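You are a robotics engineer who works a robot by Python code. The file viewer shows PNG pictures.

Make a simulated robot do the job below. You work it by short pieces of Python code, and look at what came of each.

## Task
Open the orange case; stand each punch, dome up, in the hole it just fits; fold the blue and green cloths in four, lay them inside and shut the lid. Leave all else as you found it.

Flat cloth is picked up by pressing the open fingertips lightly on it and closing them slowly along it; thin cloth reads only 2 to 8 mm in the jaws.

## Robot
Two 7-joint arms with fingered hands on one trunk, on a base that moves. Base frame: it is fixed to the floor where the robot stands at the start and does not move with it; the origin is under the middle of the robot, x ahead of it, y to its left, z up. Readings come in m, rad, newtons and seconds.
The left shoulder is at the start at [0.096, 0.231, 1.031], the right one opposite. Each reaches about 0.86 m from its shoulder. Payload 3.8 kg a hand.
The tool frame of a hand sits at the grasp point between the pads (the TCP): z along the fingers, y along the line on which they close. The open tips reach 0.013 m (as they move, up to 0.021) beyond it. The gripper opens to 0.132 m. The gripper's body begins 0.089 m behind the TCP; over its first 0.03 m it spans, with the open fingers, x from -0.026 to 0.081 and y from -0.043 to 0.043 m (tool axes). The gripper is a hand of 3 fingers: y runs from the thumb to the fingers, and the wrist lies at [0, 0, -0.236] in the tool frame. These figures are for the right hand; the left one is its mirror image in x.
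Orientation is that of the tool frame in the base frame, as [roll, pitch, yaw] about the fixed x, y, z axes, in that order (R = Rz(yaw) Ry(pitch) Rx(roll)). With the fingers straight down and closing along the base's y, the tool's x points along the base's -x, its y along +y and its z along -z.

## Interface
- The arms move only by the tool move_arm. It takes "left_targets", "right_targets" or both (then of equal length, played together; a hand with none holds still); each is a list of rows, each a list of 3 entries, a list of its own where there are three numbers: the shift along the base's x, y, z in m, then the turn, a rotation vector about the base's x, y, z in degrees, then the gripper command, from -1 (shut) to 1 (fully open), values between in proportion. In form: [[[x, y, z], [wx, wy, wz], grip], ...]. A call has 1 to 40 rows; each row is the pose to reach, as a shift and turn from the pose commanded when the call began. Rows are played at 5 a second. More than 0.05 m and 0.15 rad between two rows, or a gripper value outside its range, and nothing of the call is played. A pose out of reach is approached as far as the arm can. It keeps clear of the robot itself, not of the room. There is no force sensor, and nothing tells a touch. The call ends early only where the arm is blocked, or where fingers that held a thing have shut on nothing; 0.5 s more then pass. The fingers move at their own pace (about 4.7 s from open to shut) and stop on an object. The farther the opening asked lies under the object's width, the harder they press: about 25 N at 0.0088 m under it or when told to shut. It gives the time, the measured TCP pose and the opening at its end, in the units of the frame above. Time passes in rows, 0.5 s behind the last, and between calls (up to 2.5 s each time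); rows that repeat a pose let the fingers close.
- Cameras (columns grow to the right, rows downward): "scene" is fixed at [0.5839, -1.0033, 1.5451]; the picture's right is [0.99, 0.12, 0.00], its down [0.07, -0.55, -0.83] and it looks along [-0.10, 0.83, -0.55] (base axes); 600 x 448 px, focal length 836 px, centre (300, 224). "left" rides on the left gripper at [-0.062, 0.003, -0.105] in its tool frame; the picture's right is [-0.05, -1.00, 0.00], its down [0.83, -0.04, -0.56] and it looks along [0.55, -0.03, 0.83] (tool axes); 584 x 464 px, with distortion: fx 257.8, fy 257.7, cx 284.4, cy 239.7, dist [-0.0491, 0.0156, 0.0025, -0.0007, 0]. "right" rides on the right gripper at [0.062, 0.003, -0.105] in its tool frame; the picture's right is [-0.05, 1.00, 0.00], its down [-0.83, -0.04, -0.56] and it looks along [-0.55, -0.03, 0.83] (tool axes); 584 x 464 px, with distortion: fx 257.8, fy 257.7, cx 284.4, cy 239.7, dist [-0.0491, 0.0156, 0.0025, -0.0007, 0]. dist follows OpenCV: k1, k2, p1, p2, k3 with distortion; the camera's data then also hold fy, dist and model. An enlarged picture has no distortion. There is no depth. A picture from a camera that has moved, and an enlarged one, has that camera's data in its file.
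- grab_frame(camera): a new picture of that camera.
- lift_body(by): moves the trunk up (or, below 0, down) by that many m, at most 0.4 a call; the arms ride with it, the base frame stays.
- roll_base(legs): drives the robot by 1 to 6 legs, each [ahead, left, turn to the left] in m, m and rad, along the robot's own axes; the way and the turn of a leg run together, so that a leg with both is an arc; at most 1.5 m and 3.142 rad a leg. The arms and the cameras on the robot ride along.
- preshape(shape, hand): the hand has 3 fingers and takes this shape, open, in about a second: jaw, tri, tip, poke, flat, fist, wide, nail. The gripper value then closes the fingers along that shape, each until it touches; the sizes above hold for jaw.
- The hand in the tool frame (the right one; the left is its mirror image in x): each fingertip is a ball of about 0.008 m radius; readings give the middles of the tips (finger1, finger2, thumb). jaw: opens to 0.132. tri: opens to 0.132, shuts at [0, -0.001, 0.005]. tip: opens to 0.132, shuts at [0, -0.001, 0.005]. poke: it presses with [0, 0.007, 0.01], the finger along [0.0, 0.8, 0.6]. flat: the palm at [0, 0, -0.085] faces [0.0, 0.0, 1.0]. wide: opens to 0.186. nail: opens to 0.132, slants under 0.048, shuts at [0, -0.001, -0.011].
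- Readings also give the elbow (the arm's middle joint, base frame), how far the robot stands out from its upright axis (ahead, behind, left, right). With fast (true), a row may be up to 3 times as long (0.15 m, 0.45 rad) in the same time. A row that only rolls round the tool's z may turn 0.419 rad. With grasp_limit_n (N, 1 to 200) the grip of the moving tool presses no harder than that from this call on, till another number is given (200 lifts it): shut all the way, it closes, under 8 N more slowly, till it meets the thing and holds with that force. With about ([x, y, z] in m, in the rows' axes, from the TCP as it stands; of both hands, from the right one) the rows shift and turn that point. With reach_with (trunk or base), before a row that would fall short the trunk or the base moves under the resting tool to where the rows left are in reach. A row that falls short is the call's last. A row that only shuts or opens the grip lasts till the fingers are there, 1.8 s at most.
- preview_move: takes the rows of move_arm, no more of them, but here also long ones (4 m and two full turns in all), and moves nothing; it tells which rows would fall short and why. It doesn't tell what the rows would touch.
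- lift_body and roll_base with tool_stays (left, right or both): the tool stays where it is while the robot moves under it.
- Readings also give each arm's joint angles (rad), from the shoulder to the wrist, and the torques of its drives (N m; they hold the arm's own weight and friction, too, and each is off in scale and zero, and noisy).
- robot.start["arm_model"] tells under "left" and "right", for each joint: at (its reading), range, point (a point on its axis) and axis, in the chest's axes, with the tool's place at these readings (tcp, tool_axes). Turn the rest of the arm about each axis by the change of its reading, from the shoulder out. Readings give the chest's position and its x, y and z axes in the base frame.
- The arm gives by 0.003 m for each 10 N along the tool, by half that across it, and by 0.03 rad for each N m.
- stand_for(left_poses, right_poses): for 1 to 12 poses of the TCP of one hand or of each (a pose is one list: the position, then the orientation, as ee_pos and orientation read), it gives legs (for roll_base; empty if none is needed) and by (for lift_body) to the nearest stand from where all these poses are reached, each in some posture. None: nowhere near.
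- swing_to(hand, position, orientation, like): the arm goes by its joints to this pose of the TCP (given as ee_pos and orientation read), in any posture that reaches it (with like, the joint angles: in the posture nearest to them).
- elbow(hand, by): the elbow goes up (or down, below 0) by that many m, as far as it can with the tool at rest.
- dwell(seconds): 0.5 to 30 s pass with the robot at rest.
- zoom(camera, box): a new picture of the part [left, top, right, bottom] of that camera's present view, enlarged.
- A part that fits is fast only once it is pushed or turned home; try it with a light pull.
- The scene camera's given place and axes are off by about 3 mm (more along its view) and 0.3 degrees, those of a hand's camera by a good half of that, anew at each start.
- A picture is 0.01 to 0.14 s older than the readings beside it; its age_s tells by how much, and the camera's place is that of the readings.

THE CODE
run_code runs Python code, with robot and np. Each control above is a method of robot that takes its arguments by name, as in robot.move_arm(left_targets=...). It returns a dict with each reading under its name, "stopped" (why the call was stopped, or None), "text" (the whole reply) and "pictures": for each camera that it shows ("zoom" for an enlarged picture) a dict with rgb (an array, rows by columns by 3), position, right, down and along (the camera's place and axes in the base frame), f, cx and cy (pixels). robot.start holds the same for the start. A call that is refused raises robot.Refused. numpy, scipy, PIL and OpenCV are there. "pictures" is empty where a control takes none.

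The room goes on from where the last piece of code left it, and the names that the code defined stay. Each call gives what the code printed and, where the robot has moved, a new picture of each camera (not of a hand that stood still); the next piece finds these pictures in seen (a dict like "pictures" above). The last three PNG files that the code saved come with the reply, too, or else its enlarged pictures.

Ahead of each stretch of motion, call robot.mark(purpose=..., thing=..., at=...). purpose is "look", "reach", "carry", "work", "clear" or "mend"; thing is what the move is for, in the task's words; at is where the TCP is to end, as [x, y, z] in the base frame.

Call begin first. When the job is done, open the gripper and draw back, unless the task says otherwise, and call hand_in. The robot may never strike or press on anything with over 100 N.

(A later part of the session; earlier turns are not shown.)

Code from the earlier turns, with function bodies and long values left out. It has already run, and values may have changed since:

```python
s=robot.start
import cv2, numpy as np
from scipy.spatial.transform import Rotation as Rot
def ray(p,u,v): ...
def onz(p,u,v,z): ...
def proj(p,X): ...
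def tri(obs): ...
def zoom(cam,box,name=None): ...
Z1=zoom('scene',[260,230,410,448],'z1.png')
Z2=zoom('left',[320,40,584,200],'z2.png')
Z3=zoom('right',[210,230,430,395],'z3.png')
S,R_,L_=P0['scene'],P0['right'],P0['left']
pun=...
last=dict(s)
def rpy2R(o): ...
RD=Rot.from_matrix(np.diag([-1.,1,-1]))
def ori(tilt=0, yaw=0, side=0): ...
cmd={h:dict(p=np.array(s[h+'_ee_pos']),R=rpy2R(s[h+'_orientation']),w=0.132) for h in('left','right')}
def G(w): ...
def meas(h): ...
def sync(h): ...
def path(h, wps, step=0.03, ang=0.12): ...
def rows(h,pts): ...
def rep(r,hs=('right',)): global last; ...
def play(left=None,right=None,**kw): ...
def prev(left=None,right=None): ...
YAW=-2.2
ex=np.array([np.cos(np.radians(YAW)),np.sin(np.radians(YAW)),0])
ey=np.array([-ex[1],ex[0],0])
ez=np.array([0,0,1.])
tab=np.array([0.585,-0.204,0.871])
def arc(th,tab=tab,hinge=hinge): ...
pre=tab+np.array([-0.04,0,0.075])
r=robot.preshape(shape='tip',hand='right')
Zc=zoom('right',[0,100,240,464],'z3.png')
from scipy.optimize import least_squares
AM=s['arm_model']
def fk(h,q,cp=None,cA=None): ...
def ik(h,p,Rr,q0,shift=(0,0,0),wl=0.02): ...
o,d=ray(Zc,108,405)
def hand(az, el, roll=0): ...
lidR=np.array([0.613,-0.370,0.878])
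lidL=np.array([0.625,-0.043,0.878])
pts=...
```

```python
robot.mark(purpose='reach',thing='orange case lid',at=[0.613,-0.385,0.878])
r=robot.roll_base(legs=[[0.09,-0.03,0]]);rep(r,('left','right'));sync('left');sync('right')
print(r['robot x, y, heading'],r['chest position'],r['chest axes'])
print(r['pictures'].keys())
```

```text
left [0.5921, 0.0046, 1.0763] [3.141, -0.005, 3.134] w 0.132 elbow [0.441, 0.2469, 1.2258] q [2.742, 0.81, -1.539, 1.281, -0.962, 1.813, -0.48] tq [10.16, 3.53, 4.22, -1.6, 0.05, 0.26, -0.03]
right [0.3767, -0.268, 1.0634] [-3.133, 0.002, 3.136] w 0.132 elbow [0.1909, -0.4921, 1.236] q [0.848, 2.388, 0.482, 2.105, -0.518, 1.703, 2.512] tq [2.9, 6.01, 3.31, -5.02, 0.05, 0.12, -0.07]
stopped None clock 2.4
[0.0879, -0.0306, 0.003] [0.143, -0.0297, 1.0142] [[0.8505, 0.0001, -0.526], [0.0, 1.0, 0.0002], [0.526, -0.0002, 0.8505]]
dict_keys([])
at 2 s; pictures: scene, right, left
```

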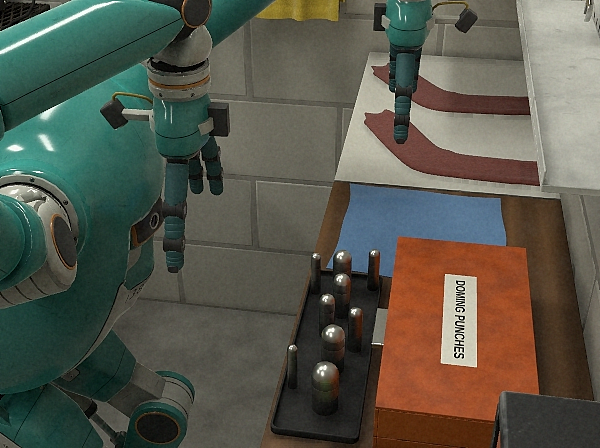

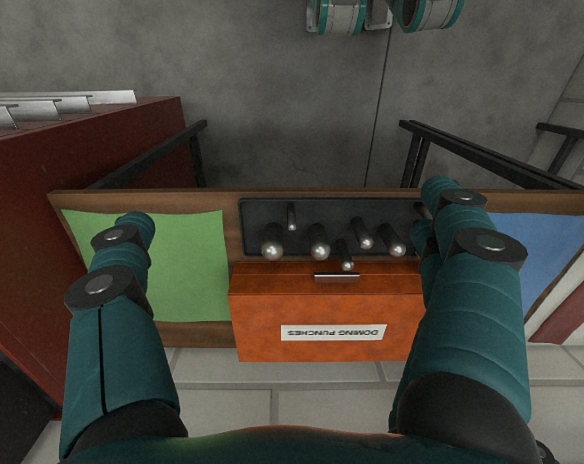

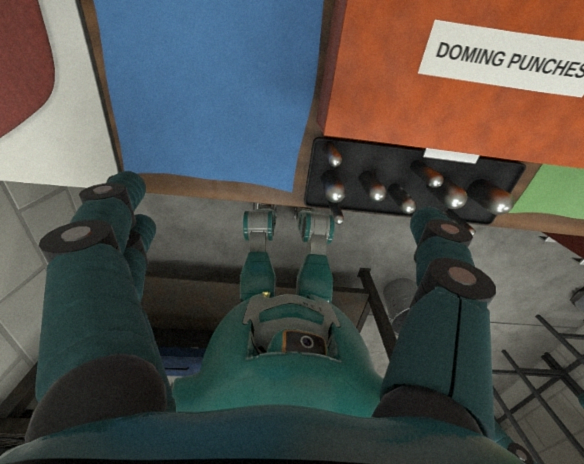

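```python
P1=dict(seen)
A1=zoom('right',[215,245,335,370],'z1.png')
A2=zoom('left',[290,90,490,240],'z2.png')
A3=zoom('scene',[360,380,450,448],'z3.png')
```

```text
at 2 s; pictures: z1.png, z2.png, z3.png
```

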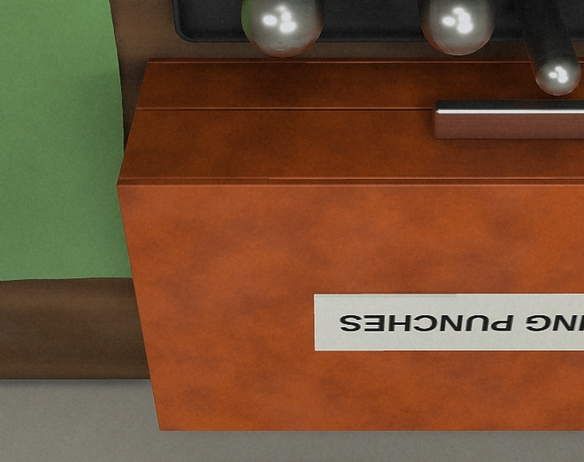

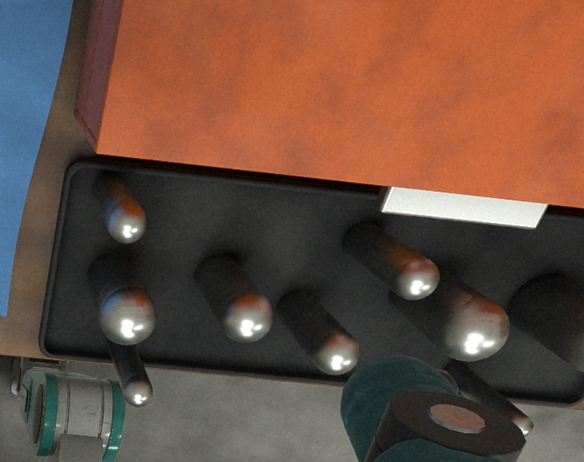

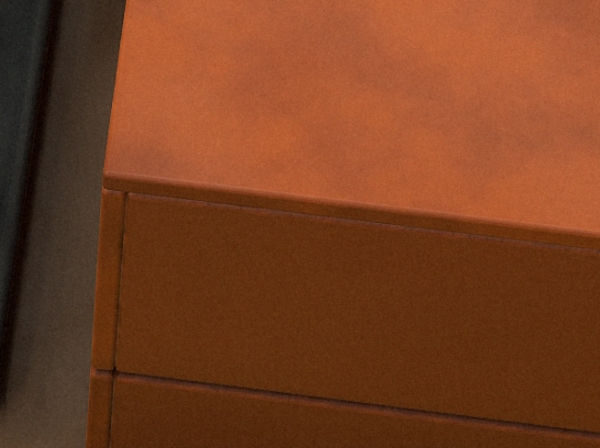

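```python
def adj(p,x):
    q=dict(p);Rm=Rot.from_rotvec(x[3:6])
    q['position']=np.array(p['position'])+x[:3]
    for k in('right','down','along'): q[k]=Rm.apply(np.array(p[k]))
    return q
def bundle(obs,sig,px=1.0):
    # obs: name -> list of (group,pic,u,v); sig: group -> (pos sigma, rot sigma deg)
    gs=list(sig);ns=list(obs)
    X0=np.array([tri([(p,u,v) for g,p,u,v in obs[n]])[0] for n in ns])
    def f(x):
        c={g:x[6*i:6*i+6] for i,g in enumerate(gs)};X=x[6*len(gs):].reshape(-1,3);r=[]
        for g in gs: r+=list(c[g][:3]/sig[g][0])+list(c[g][3:]/np.radians(sig[g][1]))
        for n,Xi in zip(ns,X):
            for g,p,u,v in obs[n]: r+=list((proj(adj(p,c[g]),Xi)-[u,v])/px)
        return np.array(r)
    r=least_squares(f,np.r_[np.zeros(6*len(gs)),X0.ravel()],loss='soft_l1',f_scale=2,x_scale=0.001)
    print('rms px',np.sqrt(np.mean(r.fun[6*len(gs):]**2))*px)
    return {g:r.x[6*i:6*i+6] for i,g in enumerate(gs)},dict(zip(ns,r.x[6*len(gs):].reshape(-1,3)))
O={'F-':[('r',A1,117,184),('s',A3,104,174),('r',Z3,26,284)],
'F+':[('l',A2,96,153),('l',Z2,113,38),('r',Z3,537,284),('s',Z1,430,14)],
'B-':[('r',A1,160,430),('r',Z3,57,422)],'B+':[('r',Z3,476,423),('s',S,526,247.5)],
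'seam-':[('r',A1,136,108),('s',A3,91,369),('r',Z3,39,229)],'bot-':[('r',A1,149,59),('r',Z3,48,192)],'bot+':[('l',Z2,70,56),('l',A2,74,113)],
'tab+':[('s',Z1,388,161),('l',Z2,352,124),('r',Z3,331,235),('l',A2,381,212)],'tab-':[('s',Z1,376,234),('l',Z2,489,142),('r',Z3,227,235),('r',A1,436,112),('l',A2,536,227)],
'lab1':[('r',A1,314,294),('r',Z3,152,346),('s',Z1,517,274)],'lab2':[('r',A1,315,350),('r',Z3,154,378),('s',Z1,592,282)],'lab3':[('r',Z3,398,346),('s',Z1,526,90),('l',P1['left'],418,71)],'lab4':[('r',Z3,391,378),('s',Z1,590,96),('l',P1['left'],435,20)],
'tf+':[('s',S,334.5,181),('r',R_,572,240),('l',L_,128,129.5)],'blueF-':[('s',Z1,283,79),('l',L_,320,130.5),('l',A2,6,317)],
'greenF+':[('r',R_,215,258),('l',L_,561,159),('r',P1['right'],222,210)]}
a2={'c':(126,222),'b':(128,315),'a':(139,391),'d':(247,317),'e':(336,352),'f':(417,277),'g':(475,327)}
for k,(a,b,c) in pun.items():
    O[k]=[('s',Z1,*a),('l',Z2,*b),('r',Z3,*c)]+([('l',A2,*a2[k])] if k in a2 else [])
C,X=bundle(O,{'s':(0.003,0.3),'l':(0.004,0.4),'r':(0.004,0.4)})
for g in C: print(g,C[g][:3],np.degrees(C[g][3:]))
for n in X: print(n,X[n])
```

```text
rms px 0.6694325096001996
s [0.0015 0.0016 0.0006] [0.2582 0.3442 0.0455]
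l [ 0.0013 -0.002   0.0004] [0.1208 0.276  0.6209]
r [-0.0043 -0.0009 -0.0015] [0.1436 0.2652 0.469 ]
F- [ 0.5821 -0.3644  0.8995]
F+ [ 0.5973 -0.0389  0.8977]
B- [ 0.7623 -0.375   0.8948]
B+ [ 0.7691 -0.0466  0.8979]
seam- [ 0.5819 -0.3647  0.8549]
bot- [ 0.5782 -0.3637  0.8244]
bot+ [ 0.5981 -0.0386  0.8194]
tab+ [ 0.5756 -0.1662  0.8721]
tab- [ 0.5727 -0.2349  0.8723]
lab1 [ 0.6517 -0.2899  0.9002]
lab2 [ 0.6917 -0.2917  0.9002]
lab3 [ 0.6602 -0.1195  0.8992]
lab4 [ 0.699  -0.1208  0.8996]
tf+ [0.4836 0.248  0.8075]
blueF- [ 0.4962 -0.0149  0.8184]
greenF+ [ 0.4831 -0.3702  0.8196]
a [ 0.4881 -0.077   0.8804]
b [ 0.5238 -0.0672  0.8753]
c [ 0.5668 -0.0584  0.8786]
d [ 0.5271 -0.1208  0.8765]
e [ 0.5123 -0.166   0.8779]
f [ 0.5501 -0.1888  0.8786]
g [ 0.5261 -0.228   0.8742]
h [ 0.4804 -0.2662  0.8826]
i [ 0.523  -0.2954  0.8735]
at 2 s; pictures: none, as the robot has not moved
```

```python
YAW=-2.5
ex=np.array([np.cos(np.radians(YAW)),np.sin(np.radians(YAW)),0]);ey=np.array([-ex[1],ex[0],0])
Fm=np.array([0.583,-0.365,0.899]);Fp=Fm+0.3265*ey
hinge=Fm+0.176*ex-0.044*ez
def arc(th,c): return hinge+Rot.from_rotvec(ey*np.radians(th)).apply(c-hinge)
cR=Fm+0.022*ex-0.02*ez;cL=Fp+0.022*ex-0.02*ez
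tipR=np.array([-0.012,0.008,0.005]);tipL=np.array([0.012,0.008,0.005])
def lidpose(h,th,gap,el=None):
    el=24-0.08*th if el is None else el
    if h=='right': Rr=hand(YAW+36,el,-90);b=arc(th,cR)-ey*(0.008+gap);return b-Rr.apply(tipR),Rr
    Rr=hand(YAW-36,el,-90);b=arc(th,cL)+ey*(0.008+gap);return b-Rr.apply(tipL),Rr
pR,RR=lidpose('right',0,0.025);pL,RL=lidpose('left',0,0.025)
for h,Rr in(('right',RR),('left',RL)): print(np.degrees((Rr*cmd[h]['R'].inv()).magnitude()))
def bez(h,ctrl,Rr,w,n,rfrac=0.85):
    # smooth curve through control points with the turn done on the way
    P=[cmd[h]['p']]+[np.array(c,float) for c in ctrl];dR=(Rr*cmd[h]['R'].inv()).as_rotvec();out=[]
    for i in range(1,n+1):
        t=i/n;Q=P
        while len(Q)>1: Q=[a*(1-t)+b*t for a,b in zip(Q[:-1],Q[1:])]
        out.append((Q[0],Rot.from_rotvec(dR*min(1,t/rfrac))*cmd[h]['R'],w))
    return out
aR=bez('right',[(0.52,-0.44,1.06),pR],RR,0.0,22);aL=bez('left',[(0.58,0.03,1.0),pL],RL,0.0,22)
prev(left=aL+[lidpose('left',t,0)+(0,) for t in range(0,101,10)],right=aR+[lidpose('right',t,0)+(0,) for t in range(0,101,10)])
```

```text
133.2849910932139
82.25348238795799
every row is in reach
left fingertips at the last pose, as now bent (base frame): [[0.824, -0.011, 0.94], [0.809, -0.029, 0.94], [0.848, -0.045, 1.083]]
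right fingertips at the last pose, as now bent (base frame): [[0.806, -0.413, 0.939], [0.793, -0.393, 0.939], [0.833, -0.38, 1.083]]
at 2 s; pictures: scene
```

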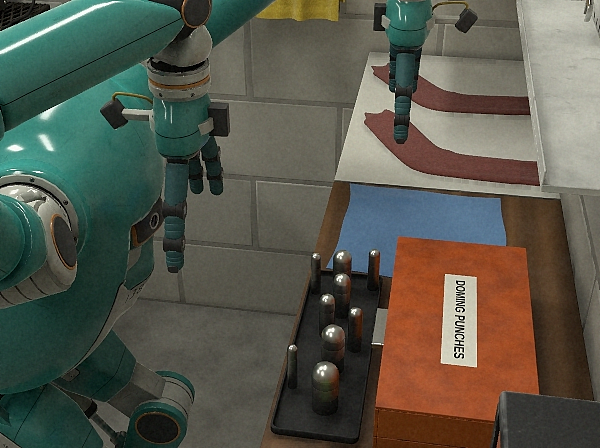

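```python
robot.mark(purpose='reach',thing='orange case lid',at=list(pR))
r=play(left=aL,right=aR);print(r['left_fingertips'],r['right_fingertips'])
```

```text
left [0.626, 0.0029, 0.8883] [-1.99, -0.002, -2.241] w 0.0046 elbow [0.4231, 0.428, 1.0459] q [1.927, 1.302, -1.44, 2.41, -2.829, 0.864, 1.478] tq [7.95, 4.63, 4.84, 1.72, -0.76, 0.14, -0.06]
right [0.609, -0.4093, 0.888] [-1.988, 0.0, -0.981] w 0.0065 elbow [0.2101, -0.5049, 0.7819] q [0.503, 0.805, 0.756, 2.075, -1.682, 1.335, -0.412] tq [3.69, 11.19, 4.24, 2.75, 0.24, -0.64, 0.0]
stopped None clock 7.2
 err left [-0.0011 -0.0005 -0.    ] [-0.08  0.09  0.1 ]
 err right [-0.0001  0.0004 -0.0003] [ 0.05 -0.08  0.29]
[[-0.0117, 0.0086, 0.0067], [0.0119, 0.0093, 0.0051], [-0.0001, -0.0145, 0.0051]] [[0.0118, 0.0091, 0.0061], [-0.0113, 0.0108, 0.0056], [0.0, -0.0158, 0.0054]]
at 7 s; pictures: scene, right, left
```

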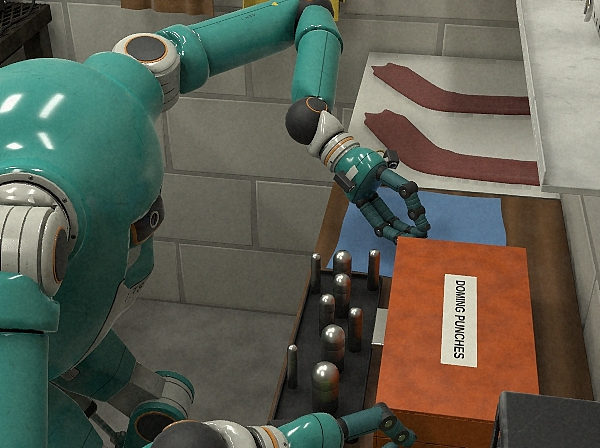

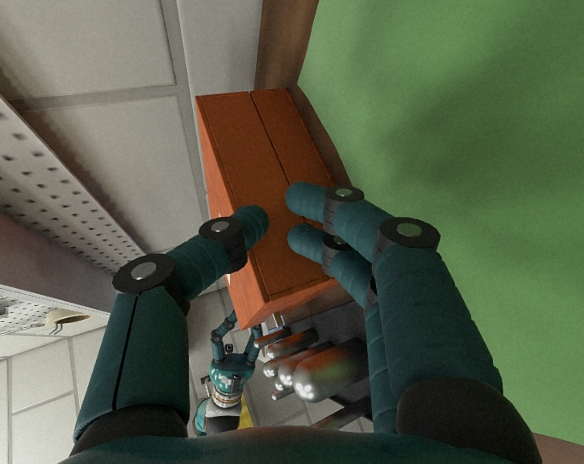

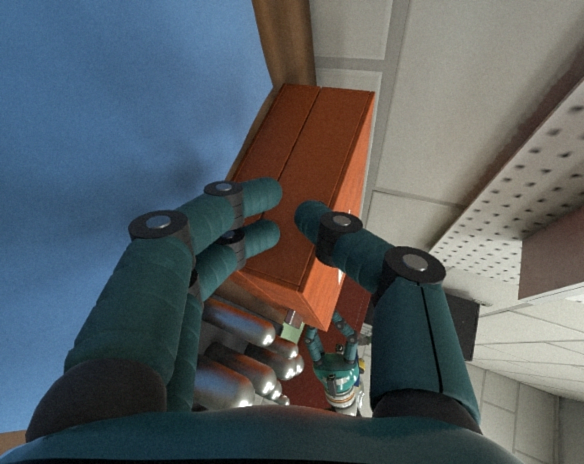

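```python
P2=dict(seen)
B1=zoom('right',[160,70,380,340],'z1.png')
B2=zoom('left',[200,70,400,340],'z2.png')
B3=zoom('right',[0,200,200,400],'z3.png')
```

```text
at 7 s; pictures: z1.png, z2.png, z3.png
```

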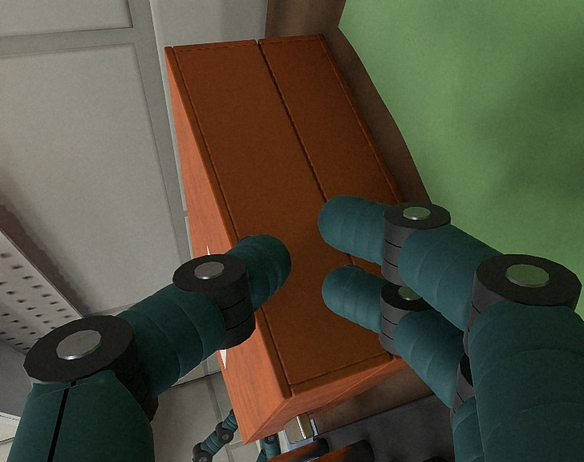

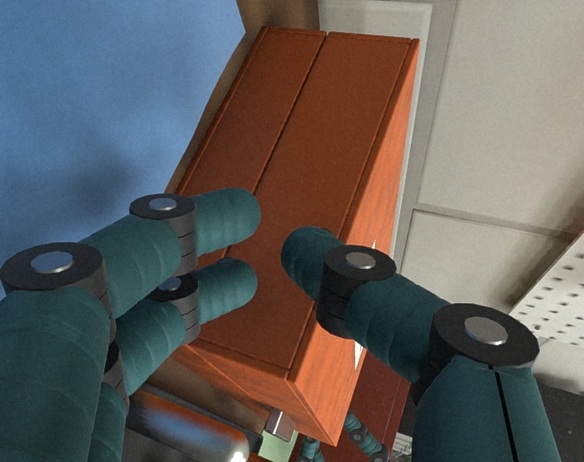

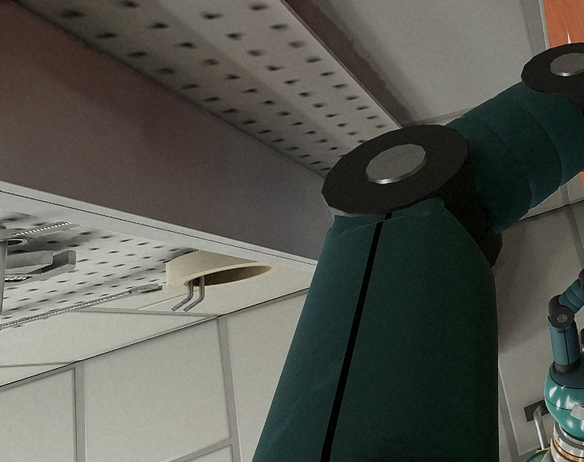

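```python
O['F-'].append(('r2',B1,291,398));O['B-'].append(('r2',B1,165,47));O['F+'].append(('r2',B1,245,445))
O['F+'].append(('l2',B2,288,379));O['B+'].append(('l2',B2,420,39));O['F-'].append(('l2',B2,336,449))
C,X=bundle(O,{'s':(0.003,0.3),'l':(0.004,0.4),'r':(0.004,0.4),'l2':(0.004,0.4),'r2':(0.004,0.4)})
for g in C: print(g,C[g][:3],np.degrees(C[g][3:]))
for n in ['F-','F+','B-','B+','seam-']: print(n,X[n])
def onplane(p,u,v,P,n):
    o,d=ray(p,u,v);return o+d*((P-o)@n)/(d@n)
b1,b2=adj(B1,C['r2']),adj(B2,C['l2'])
print('hinge R',onplane(b1,258,40,X['F-'],ey),'bottom',onplane(b1,323,35,X['F-'],ey))
print('hinge L',onplane(b2,327,32,X['F+'],ey),'bottom',onplane(b2,263,27,X['F+'],ey))
# shelf lower front edge: plane through scene camera and its image line
Sa=adj(S,C['s']);o,d1=ray(Sa,540,191);_,d2=ray(Sa,517,0);n=np.cross(d1,d2)
for uv in((0,192),(317,270)): print('shelf edge',onplane(adj(B3,C['r2']),*uv,o,n))
for uv in((519,302),(584,297)): print('shelf edge L',onplane(adj(P2['left'],C['l2']),*uv,o,n))
W=np.array([0.866,0.18,0]);
for off in(0.01,0.03):
  for uv in((283,0),(400,125),(44,0),(322,175)): print('peg',off,onplane(adj(B3,C['r2']),*uv,W-off*ex,ex))
```

```text
rms px 0.6682457145657045
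s [0.0013 0.0022 0.0003] [ 0.2578  0.2328 -0.0163]
l [ 0.0037 -0.0013 -0.0001] [0.1127 0.3007 0.569 ]
r [-0.0029 -0.0001 -0.0026] [0.1518 0.1378 0.4327]
l2 [-0.0033 -0.0016  0.0008] [0.3164 0.3369 0.5016]
r2 [ 0.0002 -0.0007  0.0012] [-0.1429  0.0258  0.2083]
F- [ 0.5839 -0.3638  0.8991]
F+ [ 0.5997 -0.0382  0.8971]
B- [ 0.7544 -0.3721  0.9003]
B+ [ 0.7703 -0.0468  0.8989]
seam- [ 0.5838 -0.3641  0.8545]
hinge R [ 0.7551 -0.3713  0.8546] bottom [ 0.755  -0.3713  0.8188]
hinge L [ 0.7684 -0.0456  0.8541] bottom [ 0.7681 -0.0456  0.819 ]
shelf edge [ 0.7267 -0.2076  1.1512]
shelf edge [0.7441 0.1413 1.1547]
shelf edge L [ 0.7216 -0.322   1.1478]
shelf edge L [ 0.7219 -0.2367  1.1642]
peg 0.01 [ 0.8413 -0.1567  1.0503]
peg 0.01 [0.8521 0.0918 1.0466]
peg 0.01 [ 0.8396 -0.1949  1.1461]
peg 0.01 [0.8557 0.1743 1.1488]
peg 0.03 [ 0.8201 -0.184   1.0411]
peg 0.03 [0.8301 0.0455 1.0377]
peg 0.03 [ 0.8185 -0.2193  1.1296]
peg 0.03 [0.8334 0.1217 1.132 ]
at 7 s; pictures: none, as the robot has not moved
```

```python
YAW=-2.7
ex=np.array([np.cos(np.radians(YAW)),np.sin(np.radians(YAW)),0]);ey=np.array([-ex[1],ex[0],0])
Fm=np.array([0.584,-0.3638,0.899]);Fp=Fm+0.326*ey
hinge=Fm+0.171*ex-0.0446*ez
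cR=Fm+0.02*ex-0.02*ez;cL=Fp+0.02*ex-0.02*ez
off={'right':np.array([0,0.0003,-0.001]),'left':np.array([0.003,0.001,0])}
tipR=np.array([-0.012,0.008,0.006]);tipL=np.array([0.012,0.008,0.005])
def LP(h,th,gap):
    p,Rr=lidpose(h,th,gap);return (p+off[h],Rr,0.0)
robot.mark(purpose='work',thing='orange case lid',at=list(LP('right',15,-0.003)[0]))
seq=[(0,0.014),(0,0.005),(0,0.0),(0,-0.003),(0,-0.003),(3,-0.003),(7,-0.003),(11,-0.003),(15,-0.003)]
r=play(left=[LP('left',*a) for a in seq],right=[LP('right',*a) for a in seq]);print(r['left_fingertips'],r['right_fingertips'])
```

```text
left [0.6409, -0.019, 0.9262] [-1.978, 0.002, -2.236] w 0.0 elbow [0.437, 0.4081, 1.0661] q [2.053, 1.248, -1.424, 2.353, -2.693, 0.89, 1.445] tq [10.04, 0.49, 6.66, 2.47, -1.52, -2.19, 0.07]
right [0.6189, -0.385, 0.9259] [-1.976, -0.003, -0.993] w 0.0 elbow [0.239, -0.512, 0.7951] q [0.595, 0.864, 0.719, 2.128, -1.726, 1.353, -0.258] tq [7.21, 10.47, 1.58, 4.42, 1.97, -1.08, 0.06]
stopped None clock 9.6
 err left [ 0.0005  0.0043 -0.0004] [0.42 0.34 0.59]
 err right [-0.0009 -0.0037 -0.    ] [-0.37  0.25 -0.2 ]
[[-0.0119, 0.002, 0.005], [0.0119, 0.0045, 0.0049], [-0.0001, -0.007, 0.0037]] [[0.0113, 0.0018, 0.0049], [-0.0117, 0.0046, 0.0056], [-0.0005, -0.0065, 0.0026]]
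at 10 s; pictures: scene, right, left
```

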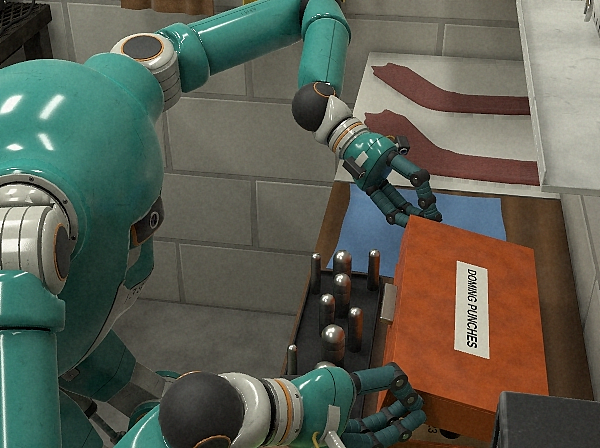

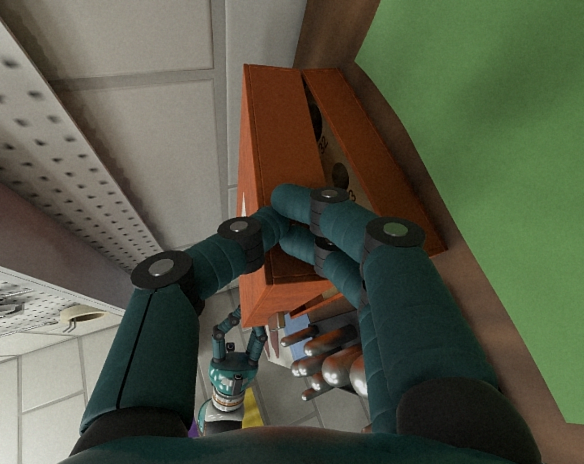

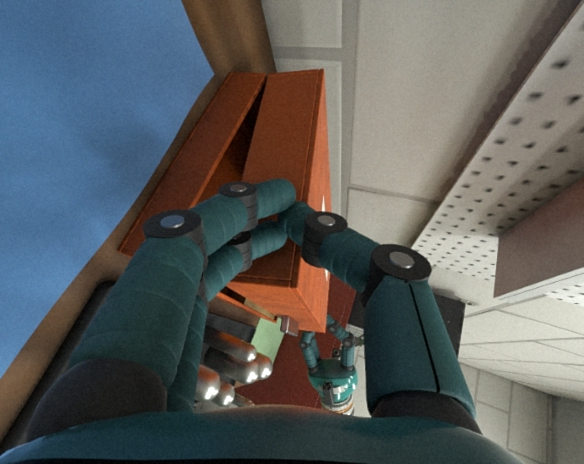

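```python
robot.mark(purpose='work',thing='orange case lid',at=list(LP('right',95,-0.002)[0]))
seq=[(t,-0.002) for t in (21,28,36,44,52,60,68,76,83,89,93,95)]
r=play(left=[LP('left',*a) for a in seq],right=[LP('right',*a) for a in seq]);print(r['left_fingertips'],r['right_fingertips'])
```

```text
left [0.8174, -0.0281, 1.0105] [-1.864, 0.004, -2.244] w 0.0 elbow [0.4661, 0.3561, 1.096] q [2.231, 1.086, -1.508, 1.66, -2.351, 0.422, 1.08] tq [12.54, 1.57, 6.47, 1.15, -0.34, -1.52, -0.03]
right [0.7951, -0.3954, 1.0095] [-1.864, 0.0, -0.998] w 0.0 elbow [0.381, -0.493, 0.8811] q [1.182, 0.997, 0.332, 1.491, -1.773, 1.213, -0.431] tq [14.51, 8.6, 1.85, 5.43, 2.11, -0.68, -0.03]
stopped None clock 12.4
 err left [ 0.0008  0.0019 -0.0013] [0.43 0.17 0.13]
 err right [-0.0007 -0.0041 -0.0015] [-0.22  0.33 -0.48]
[[-0.0119, 0.002, 0.005], [0.0121, 0.0038, 0.005], [-0.0001, -0.007, 0.0037]] [[0.0113, 0.0018, 0.0049], [-0.0122, 0.0043, 0.0053], [-0.0005, -0.0065, 0.0026]]
at 12 s; pictures: scene, right, left
```

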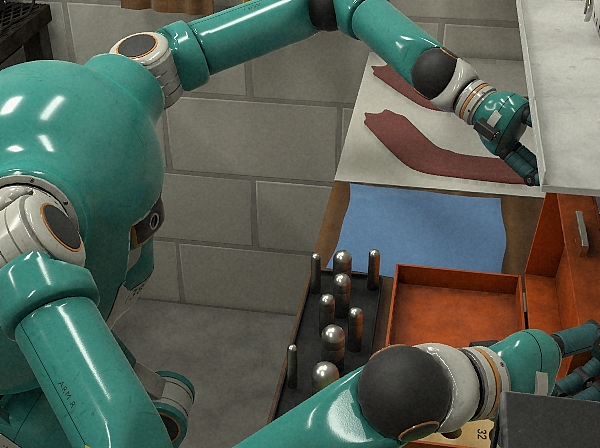

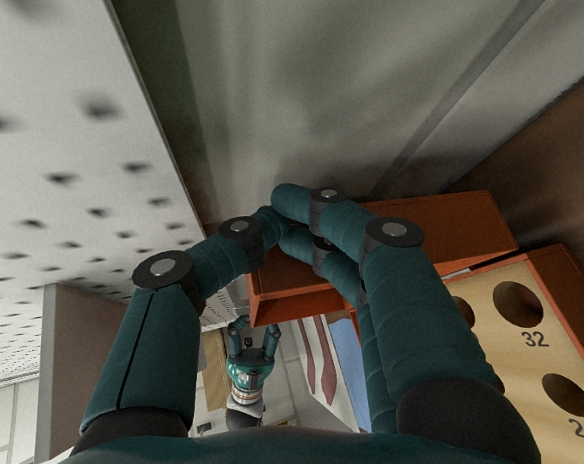

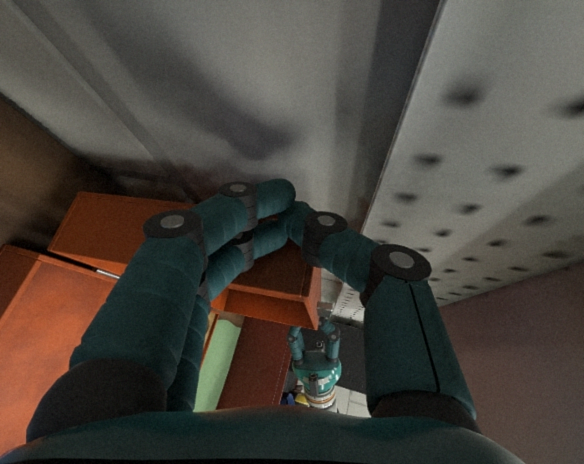

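```python
robot.mark(purpose='clear',thing='orange case lid',at=list(LP('right',100,0.02)[0]))
seq=[(98,-0.002),(100,-0.001),(100,0.003),(100,0.012)]
l=[LP('left',*a) for a in seq];rr=[LP('right',*a) for a in seq]
l.append((l[-1][0]+np.array([-0.02,0.02,0]),l[-1][1],0.0));rr.append((rr[-1][0]+np.array([-0.02,-0.012,0]),rr[-1][1],0.0))
def bez2(p0,R0,ctrl,Rr,w,n,r0=0.0,r1=1.0):
    P=[np.array(p0)]+[np.array(c,float) for c in ctrl];dR=(Rr*R0.inv()).as_rotvec();out=[]
    for i in range(1,n+1):
        t=i/n;Q=P
        while len(Q)>1: Q=[a*(1-t)+b*t for a,b in zip(Q[:-1],Q[1:])]
        out.append((Q[0],Rot.from_rotvec(dR*np.clip((t-r0)/(r1-r0),0,1))*R0,w))
    return out
RRp=ori(15,0);RLp=ori(0,90,0);RLp=Rot.from_euler('x',-25,degrees=True)*Rot.from_euler('y',-10,degrees=True)*RLp
print(np.degrees((RRp*rr[-1][1].inv()).magnitude()),np.degrees((RLp*l[-1][1].inv()).magnitude()))
rr2=bez2(rr[-1][0],rr[-1][1],[(0.62,-0.44,1.0),(0.58,-0.33,0.98),(0.56,-0.295,0.96)],RRp,0.07,18,0.05)
l2=bez2(l[-1][0],l[-1][1],[(0.66,0.07,0.98),(0.62,0.06,0.95)],RLp,0.09,12,0.15)
def hullpts(h,p,Rr):
    sx=1 if h=='right' else -1
    return {'cam':p+Rr.apply([sx*0.07,0,-0.11]),'blk':p+Rr.apply([-sx*0.055,0,-0.155]),'wrist':p+Rr.apply([0,0,-0.236])}
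for h,pp in(('right',rr2),('left',l2)):
    for p,Rr,w in pp[::2]: print(h,p.round(3),{k:v.round(3).tolist() for k,v in hullpts(h,p,Rr).items()})
prev(left=l+l2+[l2[-1]]*6,right=rr+rr2)
```

```text
127.13745120004485 69.99440156642174
right [ 0.761 -0.42   1.006] {'cam': [0.71, -0.537, 1.036], 'blk': [0.606, -0.455, 1.049], 'wrist': [0.571, -0.543, 1.072]}
right [ 0.714 -0.419  1.003] {'cam': [0.646, -0.527, 1.029], 'blk': [0.562, -0.43, 1.065], 'wrist': [0.513, -0.512, 1.084]}
right [ 0.675 -0.41   0.999] {'cam': [0.591, -0.506, 1.024], 'blk': [0.533, -0.401, 1.081], 'wrist': [0.472, -0.475, 1.099]}
right [ 0.644 -0.396  0.994] {'cam': [0.546, -0.477, 1.022], 'blk': [0.518, -0.371, 1.097], 'wrist': [0.446, -0.434, 1.116]}
right [ 0.618 -0.378  0.988] {'cam': [0.511, -0.443, 1.023], 'blk': [0.514, -0.343, 1.111], 'wrist': [0.434, -0.394, 1.135]}
right [ 0.599 -0.358  0.983] {'cam': [0.486, -0.406, 1.026], 'blk': [0.519, -0.32, 1.122], 'wrist': [0.435, -0.357, 1.152]}
right [ 0.584 -0.337  0.976] {'cam': [0.47, -0.369, 1.032], 'blk': [0.532, -0.302, 1.128], 'wrist': [0.445, -0.327, 1.167]}
right [ 0.572 -0.318  0.97 ] {'cam': [0.462, -0.335, 1.038], 'blk': [0.548, -0.293, 1.131], 'wrist': [0.464, -0.306, 1.179]}
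right [ 0.564 -0.301  0.963] {'cam': [0.462, -0.306, 1.045], 'blk': [0.565, -0.292, 1.128], 'wrist': [0.487, -0.296, 1.186]}
left [0.786 0.014 1.003] {'cam': [0.747, 0.135, 1.034], 'blk': [0.635, 0.064, 1.046], 'wrist': [0.609, 0.156, 1.068]}
left [0.742 0.032 0.994] {'cam': [0.703, 0.151, 1.029], 'blk': [0.597, 0.076, 1.057], 'wrist': [0.57, 0.166, 1.083]}
left [0.704 0.046 0.984] {'cam': [0.666, 0.162, 1.029], 'blk': [0.574, 0.08, 1.079], 'wrist': [0.548, 0.169, 1.111]}
left [0.672 0.055 0.975] {'cam': [0.637, 0.169, 1.027], 'blk': [0.565, 0.081, 1.097], 'wrist': [0.541, 0.168, 1.135]}
left [0.647 0.06  0.965] {'cam': [0.617, 0.172, 1.025], 'blk': [0.569, 0.08, 1.108], 'wrist': [0.548, 0.166, 1.151]}
left [0.627 0.061 0.955] {'cam': [0.604, 0.171, 1.021], 'blk': [0.583, 0.077, 1.112], 'wrist': [0.566, 0.161, 1.16]}
every row is in reach
left fingertips at the last pose, as now bent (base frame): [[0.618, 0.069, 0.941], [0.616, 0.047, 0.95], [0.627, 0.059, 0.949]]
right fingertips at the last pose, as now bent (base frame): [[0.549, -0.293, 0.952], [0.572, -0.291, 0.958], [0.56, -0.301, 0.957]]
at 12 s; pictures: scene
```

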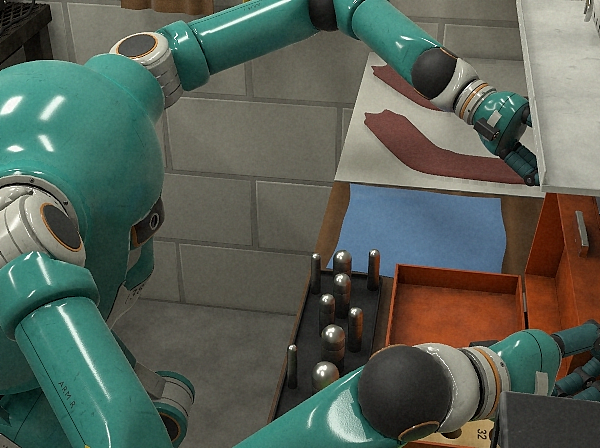

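```python
robot.mark(purpose='clear',thing='orange case lid',at=list(rr2[-1][0]))
r=play(left=l+l2,right=rr+rr2);print(r['right_fingertips'])
```

```text
left [0.6196, 0.0596, 0.95] [-2.971, -0.438, -1.569] w 0.0877 elbow [0.4112, 0.4061, 1.1449] q [2.438, 1.316, -1.543, 1.876, -1.121, 1.122, 1.094] tq [9.3, 2.04, 5.33, -0.72, 0.21, -0.2, -0.02]
right [0.5597, -0.2949, 0.9599] [-3.138, 0.26, 3.141] w 0.0699 elbow [0.367, -0.5311, 1.0628] q [1.782, 1.501, -0.597, 2.114, -1.421, 1.857, 2.651] tq [9.79, 5.08, 5.8, -2.19, -0.14, 0.04, -0.08]
stopped None clock 17.4
 err left [-0.0004 -0.0004  0.    ] [-0.1   0.2   0.01]
 err right [-0.0003  0.0001 -0.0001] [-0.2   0.1  -0.09]
[[0.0116, 0.0423, 0.0055], [-0.012, 0.0434, 0.0054], [0.0007, -0.0436, 0.0042]]
at 17 s; pictures: scene, right, left
```

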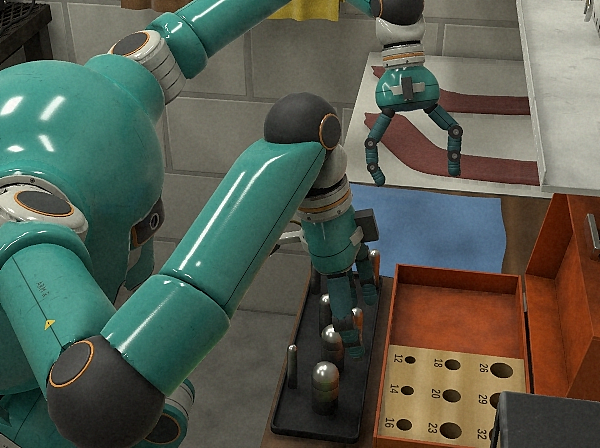

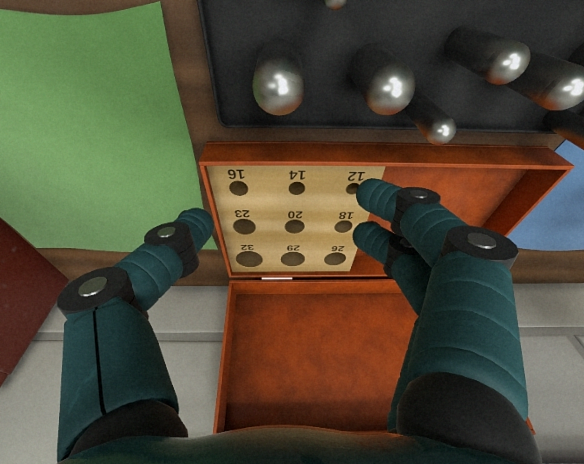

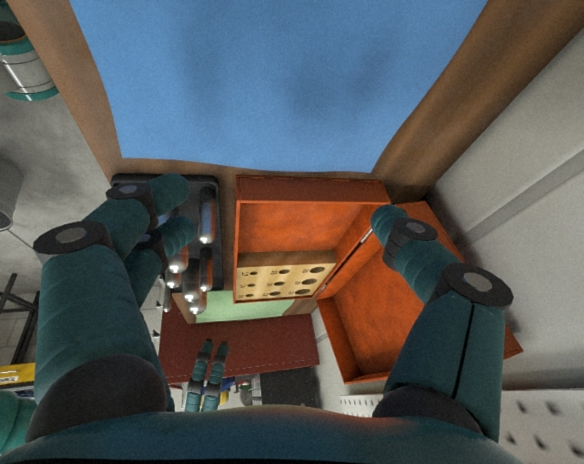

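```python
P3=dict(seen)
D1=zoom('right',[195,135,405,295],'z1.png')
D2=zoom('scene',[365,330,535,448],'z2.png')
D3=zoom('left',[225,230,355,320],'z3.png')
```

```text
at 17 s; pictures: z1.png, z2.png, z3.png
```

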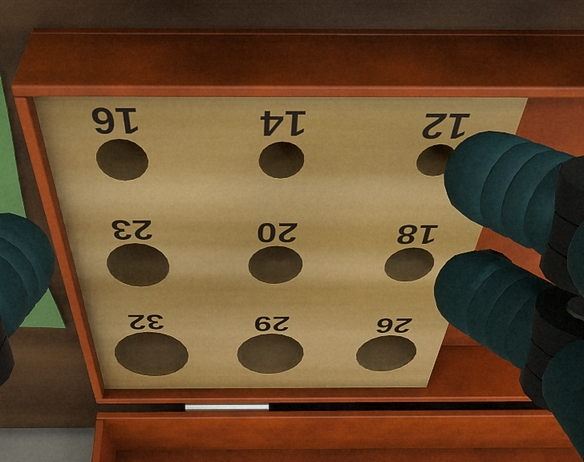

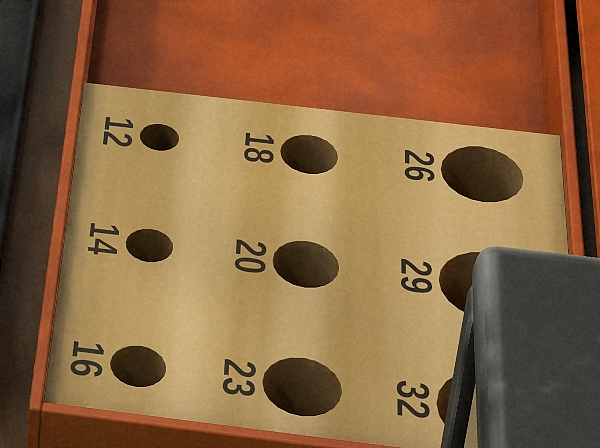

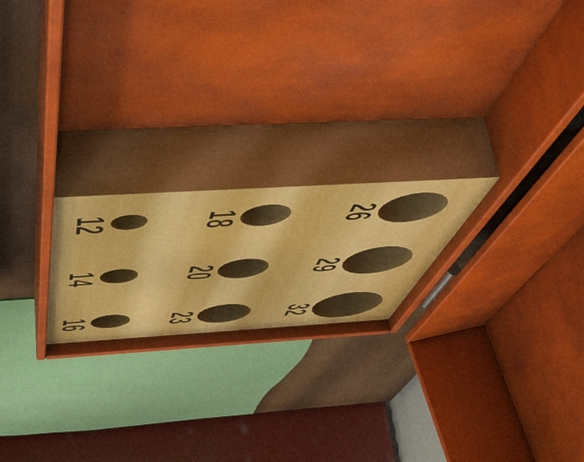

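```python
from scipy import ndimage as ndi
def blob(p,u,v,frac=0.62,win=70):
    g=cv2.GaussianBlur(p['rgb'].astype(np.float32).mean(2),(0,0),0.8)
    u,v=int(u),int(v);x0,y0=max(0,u-win),max(0,v-win);sub=g[y0:v+win,x0:u+win]
    inner=np.median(g[v-3:v+4,u-3:u+4]);outer=np.percentile(sub,75)
    m=sub<(inner+outer)/2
    lab,_=ndi.label(m);mm=ndi.binary_fill_holes(lab==lab[v-y0,u-x0])
    up=cv2.resize(np.where(ndi.binary_dilation(mm,iterations=2),sub,outer).astype(np.float32),None,fx=4,fy=4,interpolation=cv2.INTER_LINEAR)<(inner+outer)/2
    c=max(cv2.findContours(up.astype(np.uint8),cv2.RETR_EXTERNAL,cv2.CHAIN_APPROX_NONE)[0],key=len)[:,0,:].astype(float)
    return (c+0.5)/4+[x0,y0]
def circ(p,c,z):
    Q=np.array([onz(p,u,v,z)[:2] for u,v in c[::6]]);A=np.c_[2*Q,np.ones(len(Q))];x=np.linalg.lstsq(A,(Q**2).sum(1),rcond=None)[0]
    rad=np.sqrt(x[2]+x[0]**2+x[1]**2);return x[:2],2*rad,np.std(np.linalg.norm(Q-x[:2],axis=1))
H={12:(None,(159,137),(129,222)),14:((281,160),(149,245),(119,276)),16:((122,159),(138,366),(110,321)),18:((409,264),(309,154),(266,215)),20:((275,265),(306,264),(243,268)),23:((138,265),(302,386),(224,313)),26:((386,354),(482,173),(413,207)),29:((270,354),None,(377,260)),32:((151,354),None,(347,304))}
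cont={}
for k,uvs in H.items():
    O['H%d'%k]=[]
    for g,p,uv in zip(('r3','s','l3'),(D1,D2,D3),uvs):
        if uv is None: continue
        c=blob(p,*uv);cont[k,g]=c;cen,dia,e=circ(p,c,0.848);uu=proj(p,[*cen,0.848]);O['H%d'%k].append((g,p,*uu))
O['seam-']+=[('r3',D1,12,88)]
SG={'s':(0.003,0.3),'l':(0.004,0.4),'r':(0.004,0.4),'l2':(0.004,0.4),'r2':(0.004,0.4),'l3':(0.003,0.4),'r3':(0.003,0.4)}
O2={k:v for k,v in O.items()};O2['seam-']=O['seam-'][:-1]
O2['i']=O['i']+[('r3',P3['right'],279,93)];O2['g']=O['g']+[('r3',P3['right'],391,93)];O2['f']=O['f']+[('r3',P3['right'],442,131)];O2['e']=O['e']+[('r3',P3['right'],510,65)]
C,X=bundle(O2,SG)
for g in C: print(g,C[g][:3],np.degrees(C[g][3:]))
for k in H:
    P=X['H%d'%k];print(k,P,[(g,round(circ(adj(p,C[g]),cont[k,g],P[2])[1]*1000,1)) for g,p in zip(('r3','s','l3'),(D1,D2,D3)) if (k,g) in cont])
print(tri([(adj(D1,C['r3']),12,88),(adj(D2,C['s']),29,412),(adj(D3,C['l3']),36,358)]))
for k in 'abcdefghi': print(k,X[k])
E1=zoom('scene',[280,335,345,420],'z1.png');E2=zoom('right',[230,0,470,160],'z2.png');E3=zoom('left',[150,170,240,325],'z3.png')
```

```text
rms px 0.6251297362825662
s [0.0018 0.0017 0.0006] [ 0.2847  0.3212 -0.0792]
l [ 0.0041 -0.0013  0.0008] [0.0704 0.2979 0.5802]
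r [-0.0025 -0.0004 -0.0011] [0.1553 0.2002 0.3961]
l2 [-0.0028 -0.0019  0.0016] [0.2954 0.3591 0.4664]
r2 [ 0.0003 -0.0009  0.0021] [-0.1458  0.0101  0.1755]
l3 [ 0.0018 -0.0005  0.0003] [-0.149  -0.2701  0.3845]
r3 [-0.0034  0.0013 -0.0031] [-0.0376 -0.268   0.5887]
12 [ 0.6225 -0.2311  0.8487] [('s', np.float64(13.3)), ('l3', np.float64(13.1))]
14 [ 0.6198 -0.2842  0.8488] [('r3', np.float64(15.3)), ('s', np.float64(15.3)), ('l3', np.float64(15.0))]
16 [ 0.617  -0.3382  0.8489] [('r3', np.float64(17.3)), ('s', np.float64(17.3)), ('l3', np.float64(16.7))]
18 [ 0.6733 -0.234   0.8488] [('r3', np.float64(19.3)), ('s', np.float64(19.0)), ('l3', np.float64(18.6))]
20 [ 0.6708 -0.287   0.849 ] [('r3', np.float64(21.5)), ('s', np.float64(21.2)), ('l3', np.float64(20.7))]
23 [ 0.6681 -0.341   0.8492] [('r3', np.float64(24.5)), ('s', np.float64(24.1)), ('l3', np.float64(23.8))]
26 [ 0.7314 -0.237   0.8491] [('r3', np.float64(27.1)), ('s', np.float64(27.0)), ('l3', np.float64(26.6))]
29 [ 0.7288 -0.29    0.8493] [('r3', np.float64(30.3)), ('l3', np.float64(29.6))]
32 [ 0.7259 -0.3441  0.8496] [('r3', np.float64(33.3)), ('l3', np.float64(32.7))]
(array([ 0.5841, -0.3654,  0.8539]), [0.0006, 0.0002, 0.0006])
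a [ 0.4908 -0.0765  0.8809]
b [ 0.5265 -0.0668  0.8757]
c [ 0.5695 -0.058   0.8791]
d [ 0.5297 -0.1205  0.8769]
e [ 0.5148 -0.1655  0.8784]
f [ 0.5526 -0.1885  0.879 ]
g [ 0.5287 -0.2276  0.8748]
h [ 0.4828 -0.266   0.8831]
i [ 0.5257 -0.2951  0.8741]
at 17 s; pictures: z1.png, z2.png, z3.png
```

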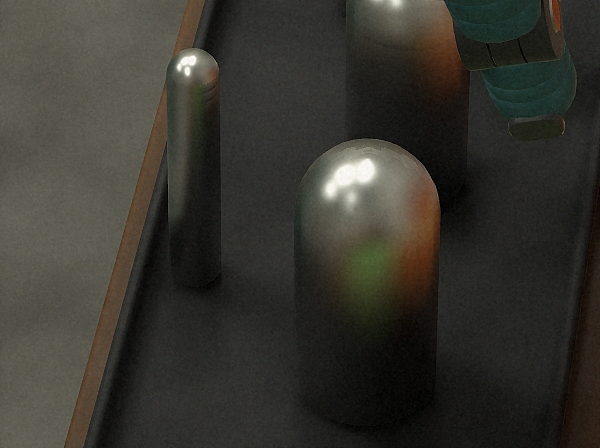

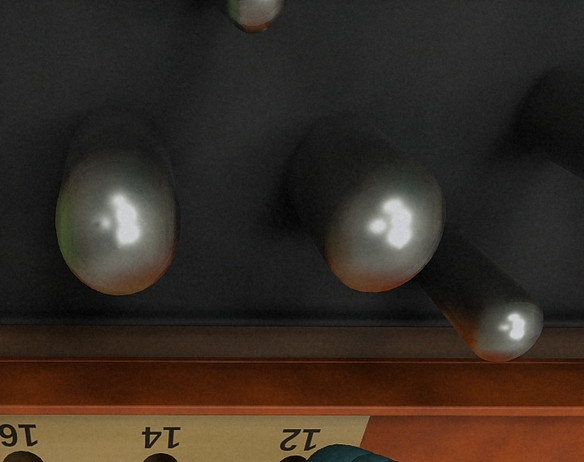

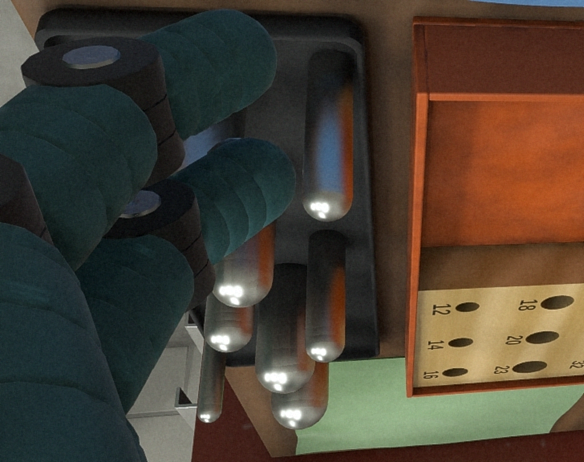

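```python
Z1a=adj(Z1,C['s'])
for k,wpx in dict(a=21,b=39,c=24,d=35,e=32,f=29,g=48,h=20,i=56).items():
    print(k,round(wpx*((X[k]-Z1a['position'])@Z1a['along'])/Z1['f']*1000,1),end='; ')
print()
camT=dict(P3['right']);camT.update(position=np.array([0.062,0.003,-0.105]))
p,Rr=meas('right');Ri=Rr.inv()
camT={**P3['right'],'position':Ri.apply(P3['right']['position']-p),**{k:Ri.apply(P3['right'][k]) for k in('right','down','along')}}
print({k:camT[k] for k in('position','right','down','along')})
for w,pts in {0.132:((464,197),(490,243),(113,235),(99,284)),0.07:((415,194),(482,242),(168,232),(93,287)),0.0065:((342,192),(409,229),(221,226),(143,270))}.items():
    print(w,[onplane(camT,*uv,np.array([x,0,0]),np.array([1.,0,0])).round(4).tolist() for uv,x in zip(pts,(0.0215,0.0225,0.0095,0.0115))])
print(onz(adj(E1,C['s']),366,428,0.822),onz(adj(E1,C['s']),196,288,0.822))
```

```text
a 14.0; b 26.1; c 16.1; d 22.5; e 19.9; f 17.6; g 28.4; h 11.5; i 31.3; 
{'position': array([ 0.0616,  0.0024, -0.1047]), 'right': array([-0.0519,  0.9986,  0.0028]), 'down': array([-0.83  , -0.0416, -0.5563]), 'along': array([-0.5554, -0.0313,  0.831 ])}
0.132 [[0.0215, 0.0637, -0.0221], [0.0225, 0.053, -0.0515], [0.0095, -0.0706, -0.0178], [0.0115, -0.056, -0.0493]]
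0.07 [[0.0215, 0.0478, -0.0181], [0.0225, 0.0513, -0.0509], [0.0095, -0.0475, -0.0176], [0.0115, -0.0571, -0.0505]]
0.0065 [[0.0215, 0.0219, -0.0138], [0.0225, 0.0353, -0.0433], [0.0095, -0.0264, -0.0148], [0.0115, -0.045, -0.0434]]
[ 0.5264 -0.3098  0.822 ] [ 0.4834 -0.2711  0.822 ]
at 17 s; pictures: none, as the robot has not moved
```

```python
DIA=dict(i=32,g=29,b=26,d=23,e=20,f=18,c=16,a=14,h=12)
ZT=0.822;ZTOP=0.890;ZB=0.849
PP={k:X[k][:2].copy() for k in DIA};HP={k:X['H%d'%DIA[k]][:2].copy() for k in DIA}
def fingerballs(w):
    t=w/2+0.008;d=np.interp(w,[0.0065,0.07,0.132],[0.024,0.0476,0.067]);pp=np.interp(w,[0.0065,0.07,0.132],[0.04,0.054,0.055])
    out=[]
    for x,sg in((0.012,1),(-0.012,1),(0,-1)):
        ch=[(np.array([x,sg*t,0.005]),0.008),(np.array([x,sg*d,-0.0155]),0.0105),(np.array([x,sg*pp,-0.046]),0.012)]
        for (a,ra),(b,rb) in zip(ch[:-1],ch[1:]):
            for u in np.linspace(0,1,6): out.append((*(a+(b-a)*u),ra+(rb-ra)*u))
    return np.array(out)
def oriP(tilt,yaw): return Rot.from_euler('y',-tilt,degrees=True)*Rot.from_euler('z',yaw,degrees=True)*RD
def axisoff(k):
    r=DIA[k]/2000+0.008;return np.array([0,(r-np.sqrt(r*r-0.012**2))/2,0.005])
def zgrip(k): return max(0.869,ZTOP-DIA[k]/2000-0.007)
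def clearance(k,xy,Rr,w,others):
    tcp=np.array([*xy,zgrip(k)])-Rr.apply(axisoff(k));B=fingerballs(w);Q=tcp+Rr.apply(B[:,:3]);best=0.099
    for o,c in others.items():
        r=DIA[o]/2000;dz=np.maximum(0,Q[:,2]-(ZTOP-r))
        best=min(best,np.min(np.sqrt(((Q[:,:2]-c)**2).sum(1)+dz**2)-r-B[:,3]))
    return best
TILT=dict(i=15,g=15,b=15,d=7,e=7,f=7,c=3,a=3,h=3)
yaws=list(range(-105,106,15))
def table(order):
    print('   ',' '.join('%4d'%y for y in yaws))
    for n,k in enumerate(order):
        d=DIA[k]/1000
        print(k,'p',' '.join('%4.0f'%(1000*clearance(k,PP[k],oriP(TILT[k],y),d+0.012,{o:PP[o] for o in order[n+1:]})) for y in yaws))
        print(DIA[k],' ',' '.join('%4.0f'%(1000*clearance(k,HP[k],oriP(TILT[k],y),d+0.005,{o:HP[o] for o in order[:n]})) for y in yaws))
table('igbdefcah')
```

```text
-105  -90  -75  -60  -45  -30  -15    0   15   30   45   60   75   90  105
i p    2   13   23   21   13    9    9   10   -0   -9   -6   -6   -8    0   10
32     99   99   99   99   99   99   99   99   99   99   99   99   99   99   99
g p   18   10    2   -3   -3    0   -4   -1    5    6   10   17   20   10    2
29     18   25   28   21   13    5   -1   -3   -0    7   15   23   29   22   16
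b p   -0   -7  -15   -9   -0    6    4   -1   -0    6    6   -2  -10  -15   -7
26     18   25   28   22   14    6    0   -2    1    7   15   23   29   22   16
d p   17   27   21   13    4   -3   -6   -2    6    6    8    5    8   15    9
23      9   11    9    9   12   16   21   27   31   25   18   12    8    7    9
e p   -0   -0    4   10   16   23   28   21   14    6   -0   -3    0    7   15
20     12   14   11   11   14   11    5    4    6   12   20   15   11   10   12
f p   76   66   57   50   46   47   53   62   71   73   71   73   65   58   52
18     14   16   14   13   16   11    6    4    7   13   20   16   12   11   14
c p   35   29   27   30   37   45   54   62   56   48   41   35   31   31   33
16      9   11    8    8   10   14   19   24   29   23   17   11    6    5    8
a p   99   99   99   99   99   99   99   99   99   99   99   99   99   99   99
14     11   13   10    9   12   15   10    8   11   17   18   12    8    7    9
h p   99   99   99   99   99   99   99   99   99   99   99   99   99   99   99
12     12   14   11   11   13   15   10    9   11   17   19   13    9    8   10
at 17 s; pictures: none, as the robot has not moved
```

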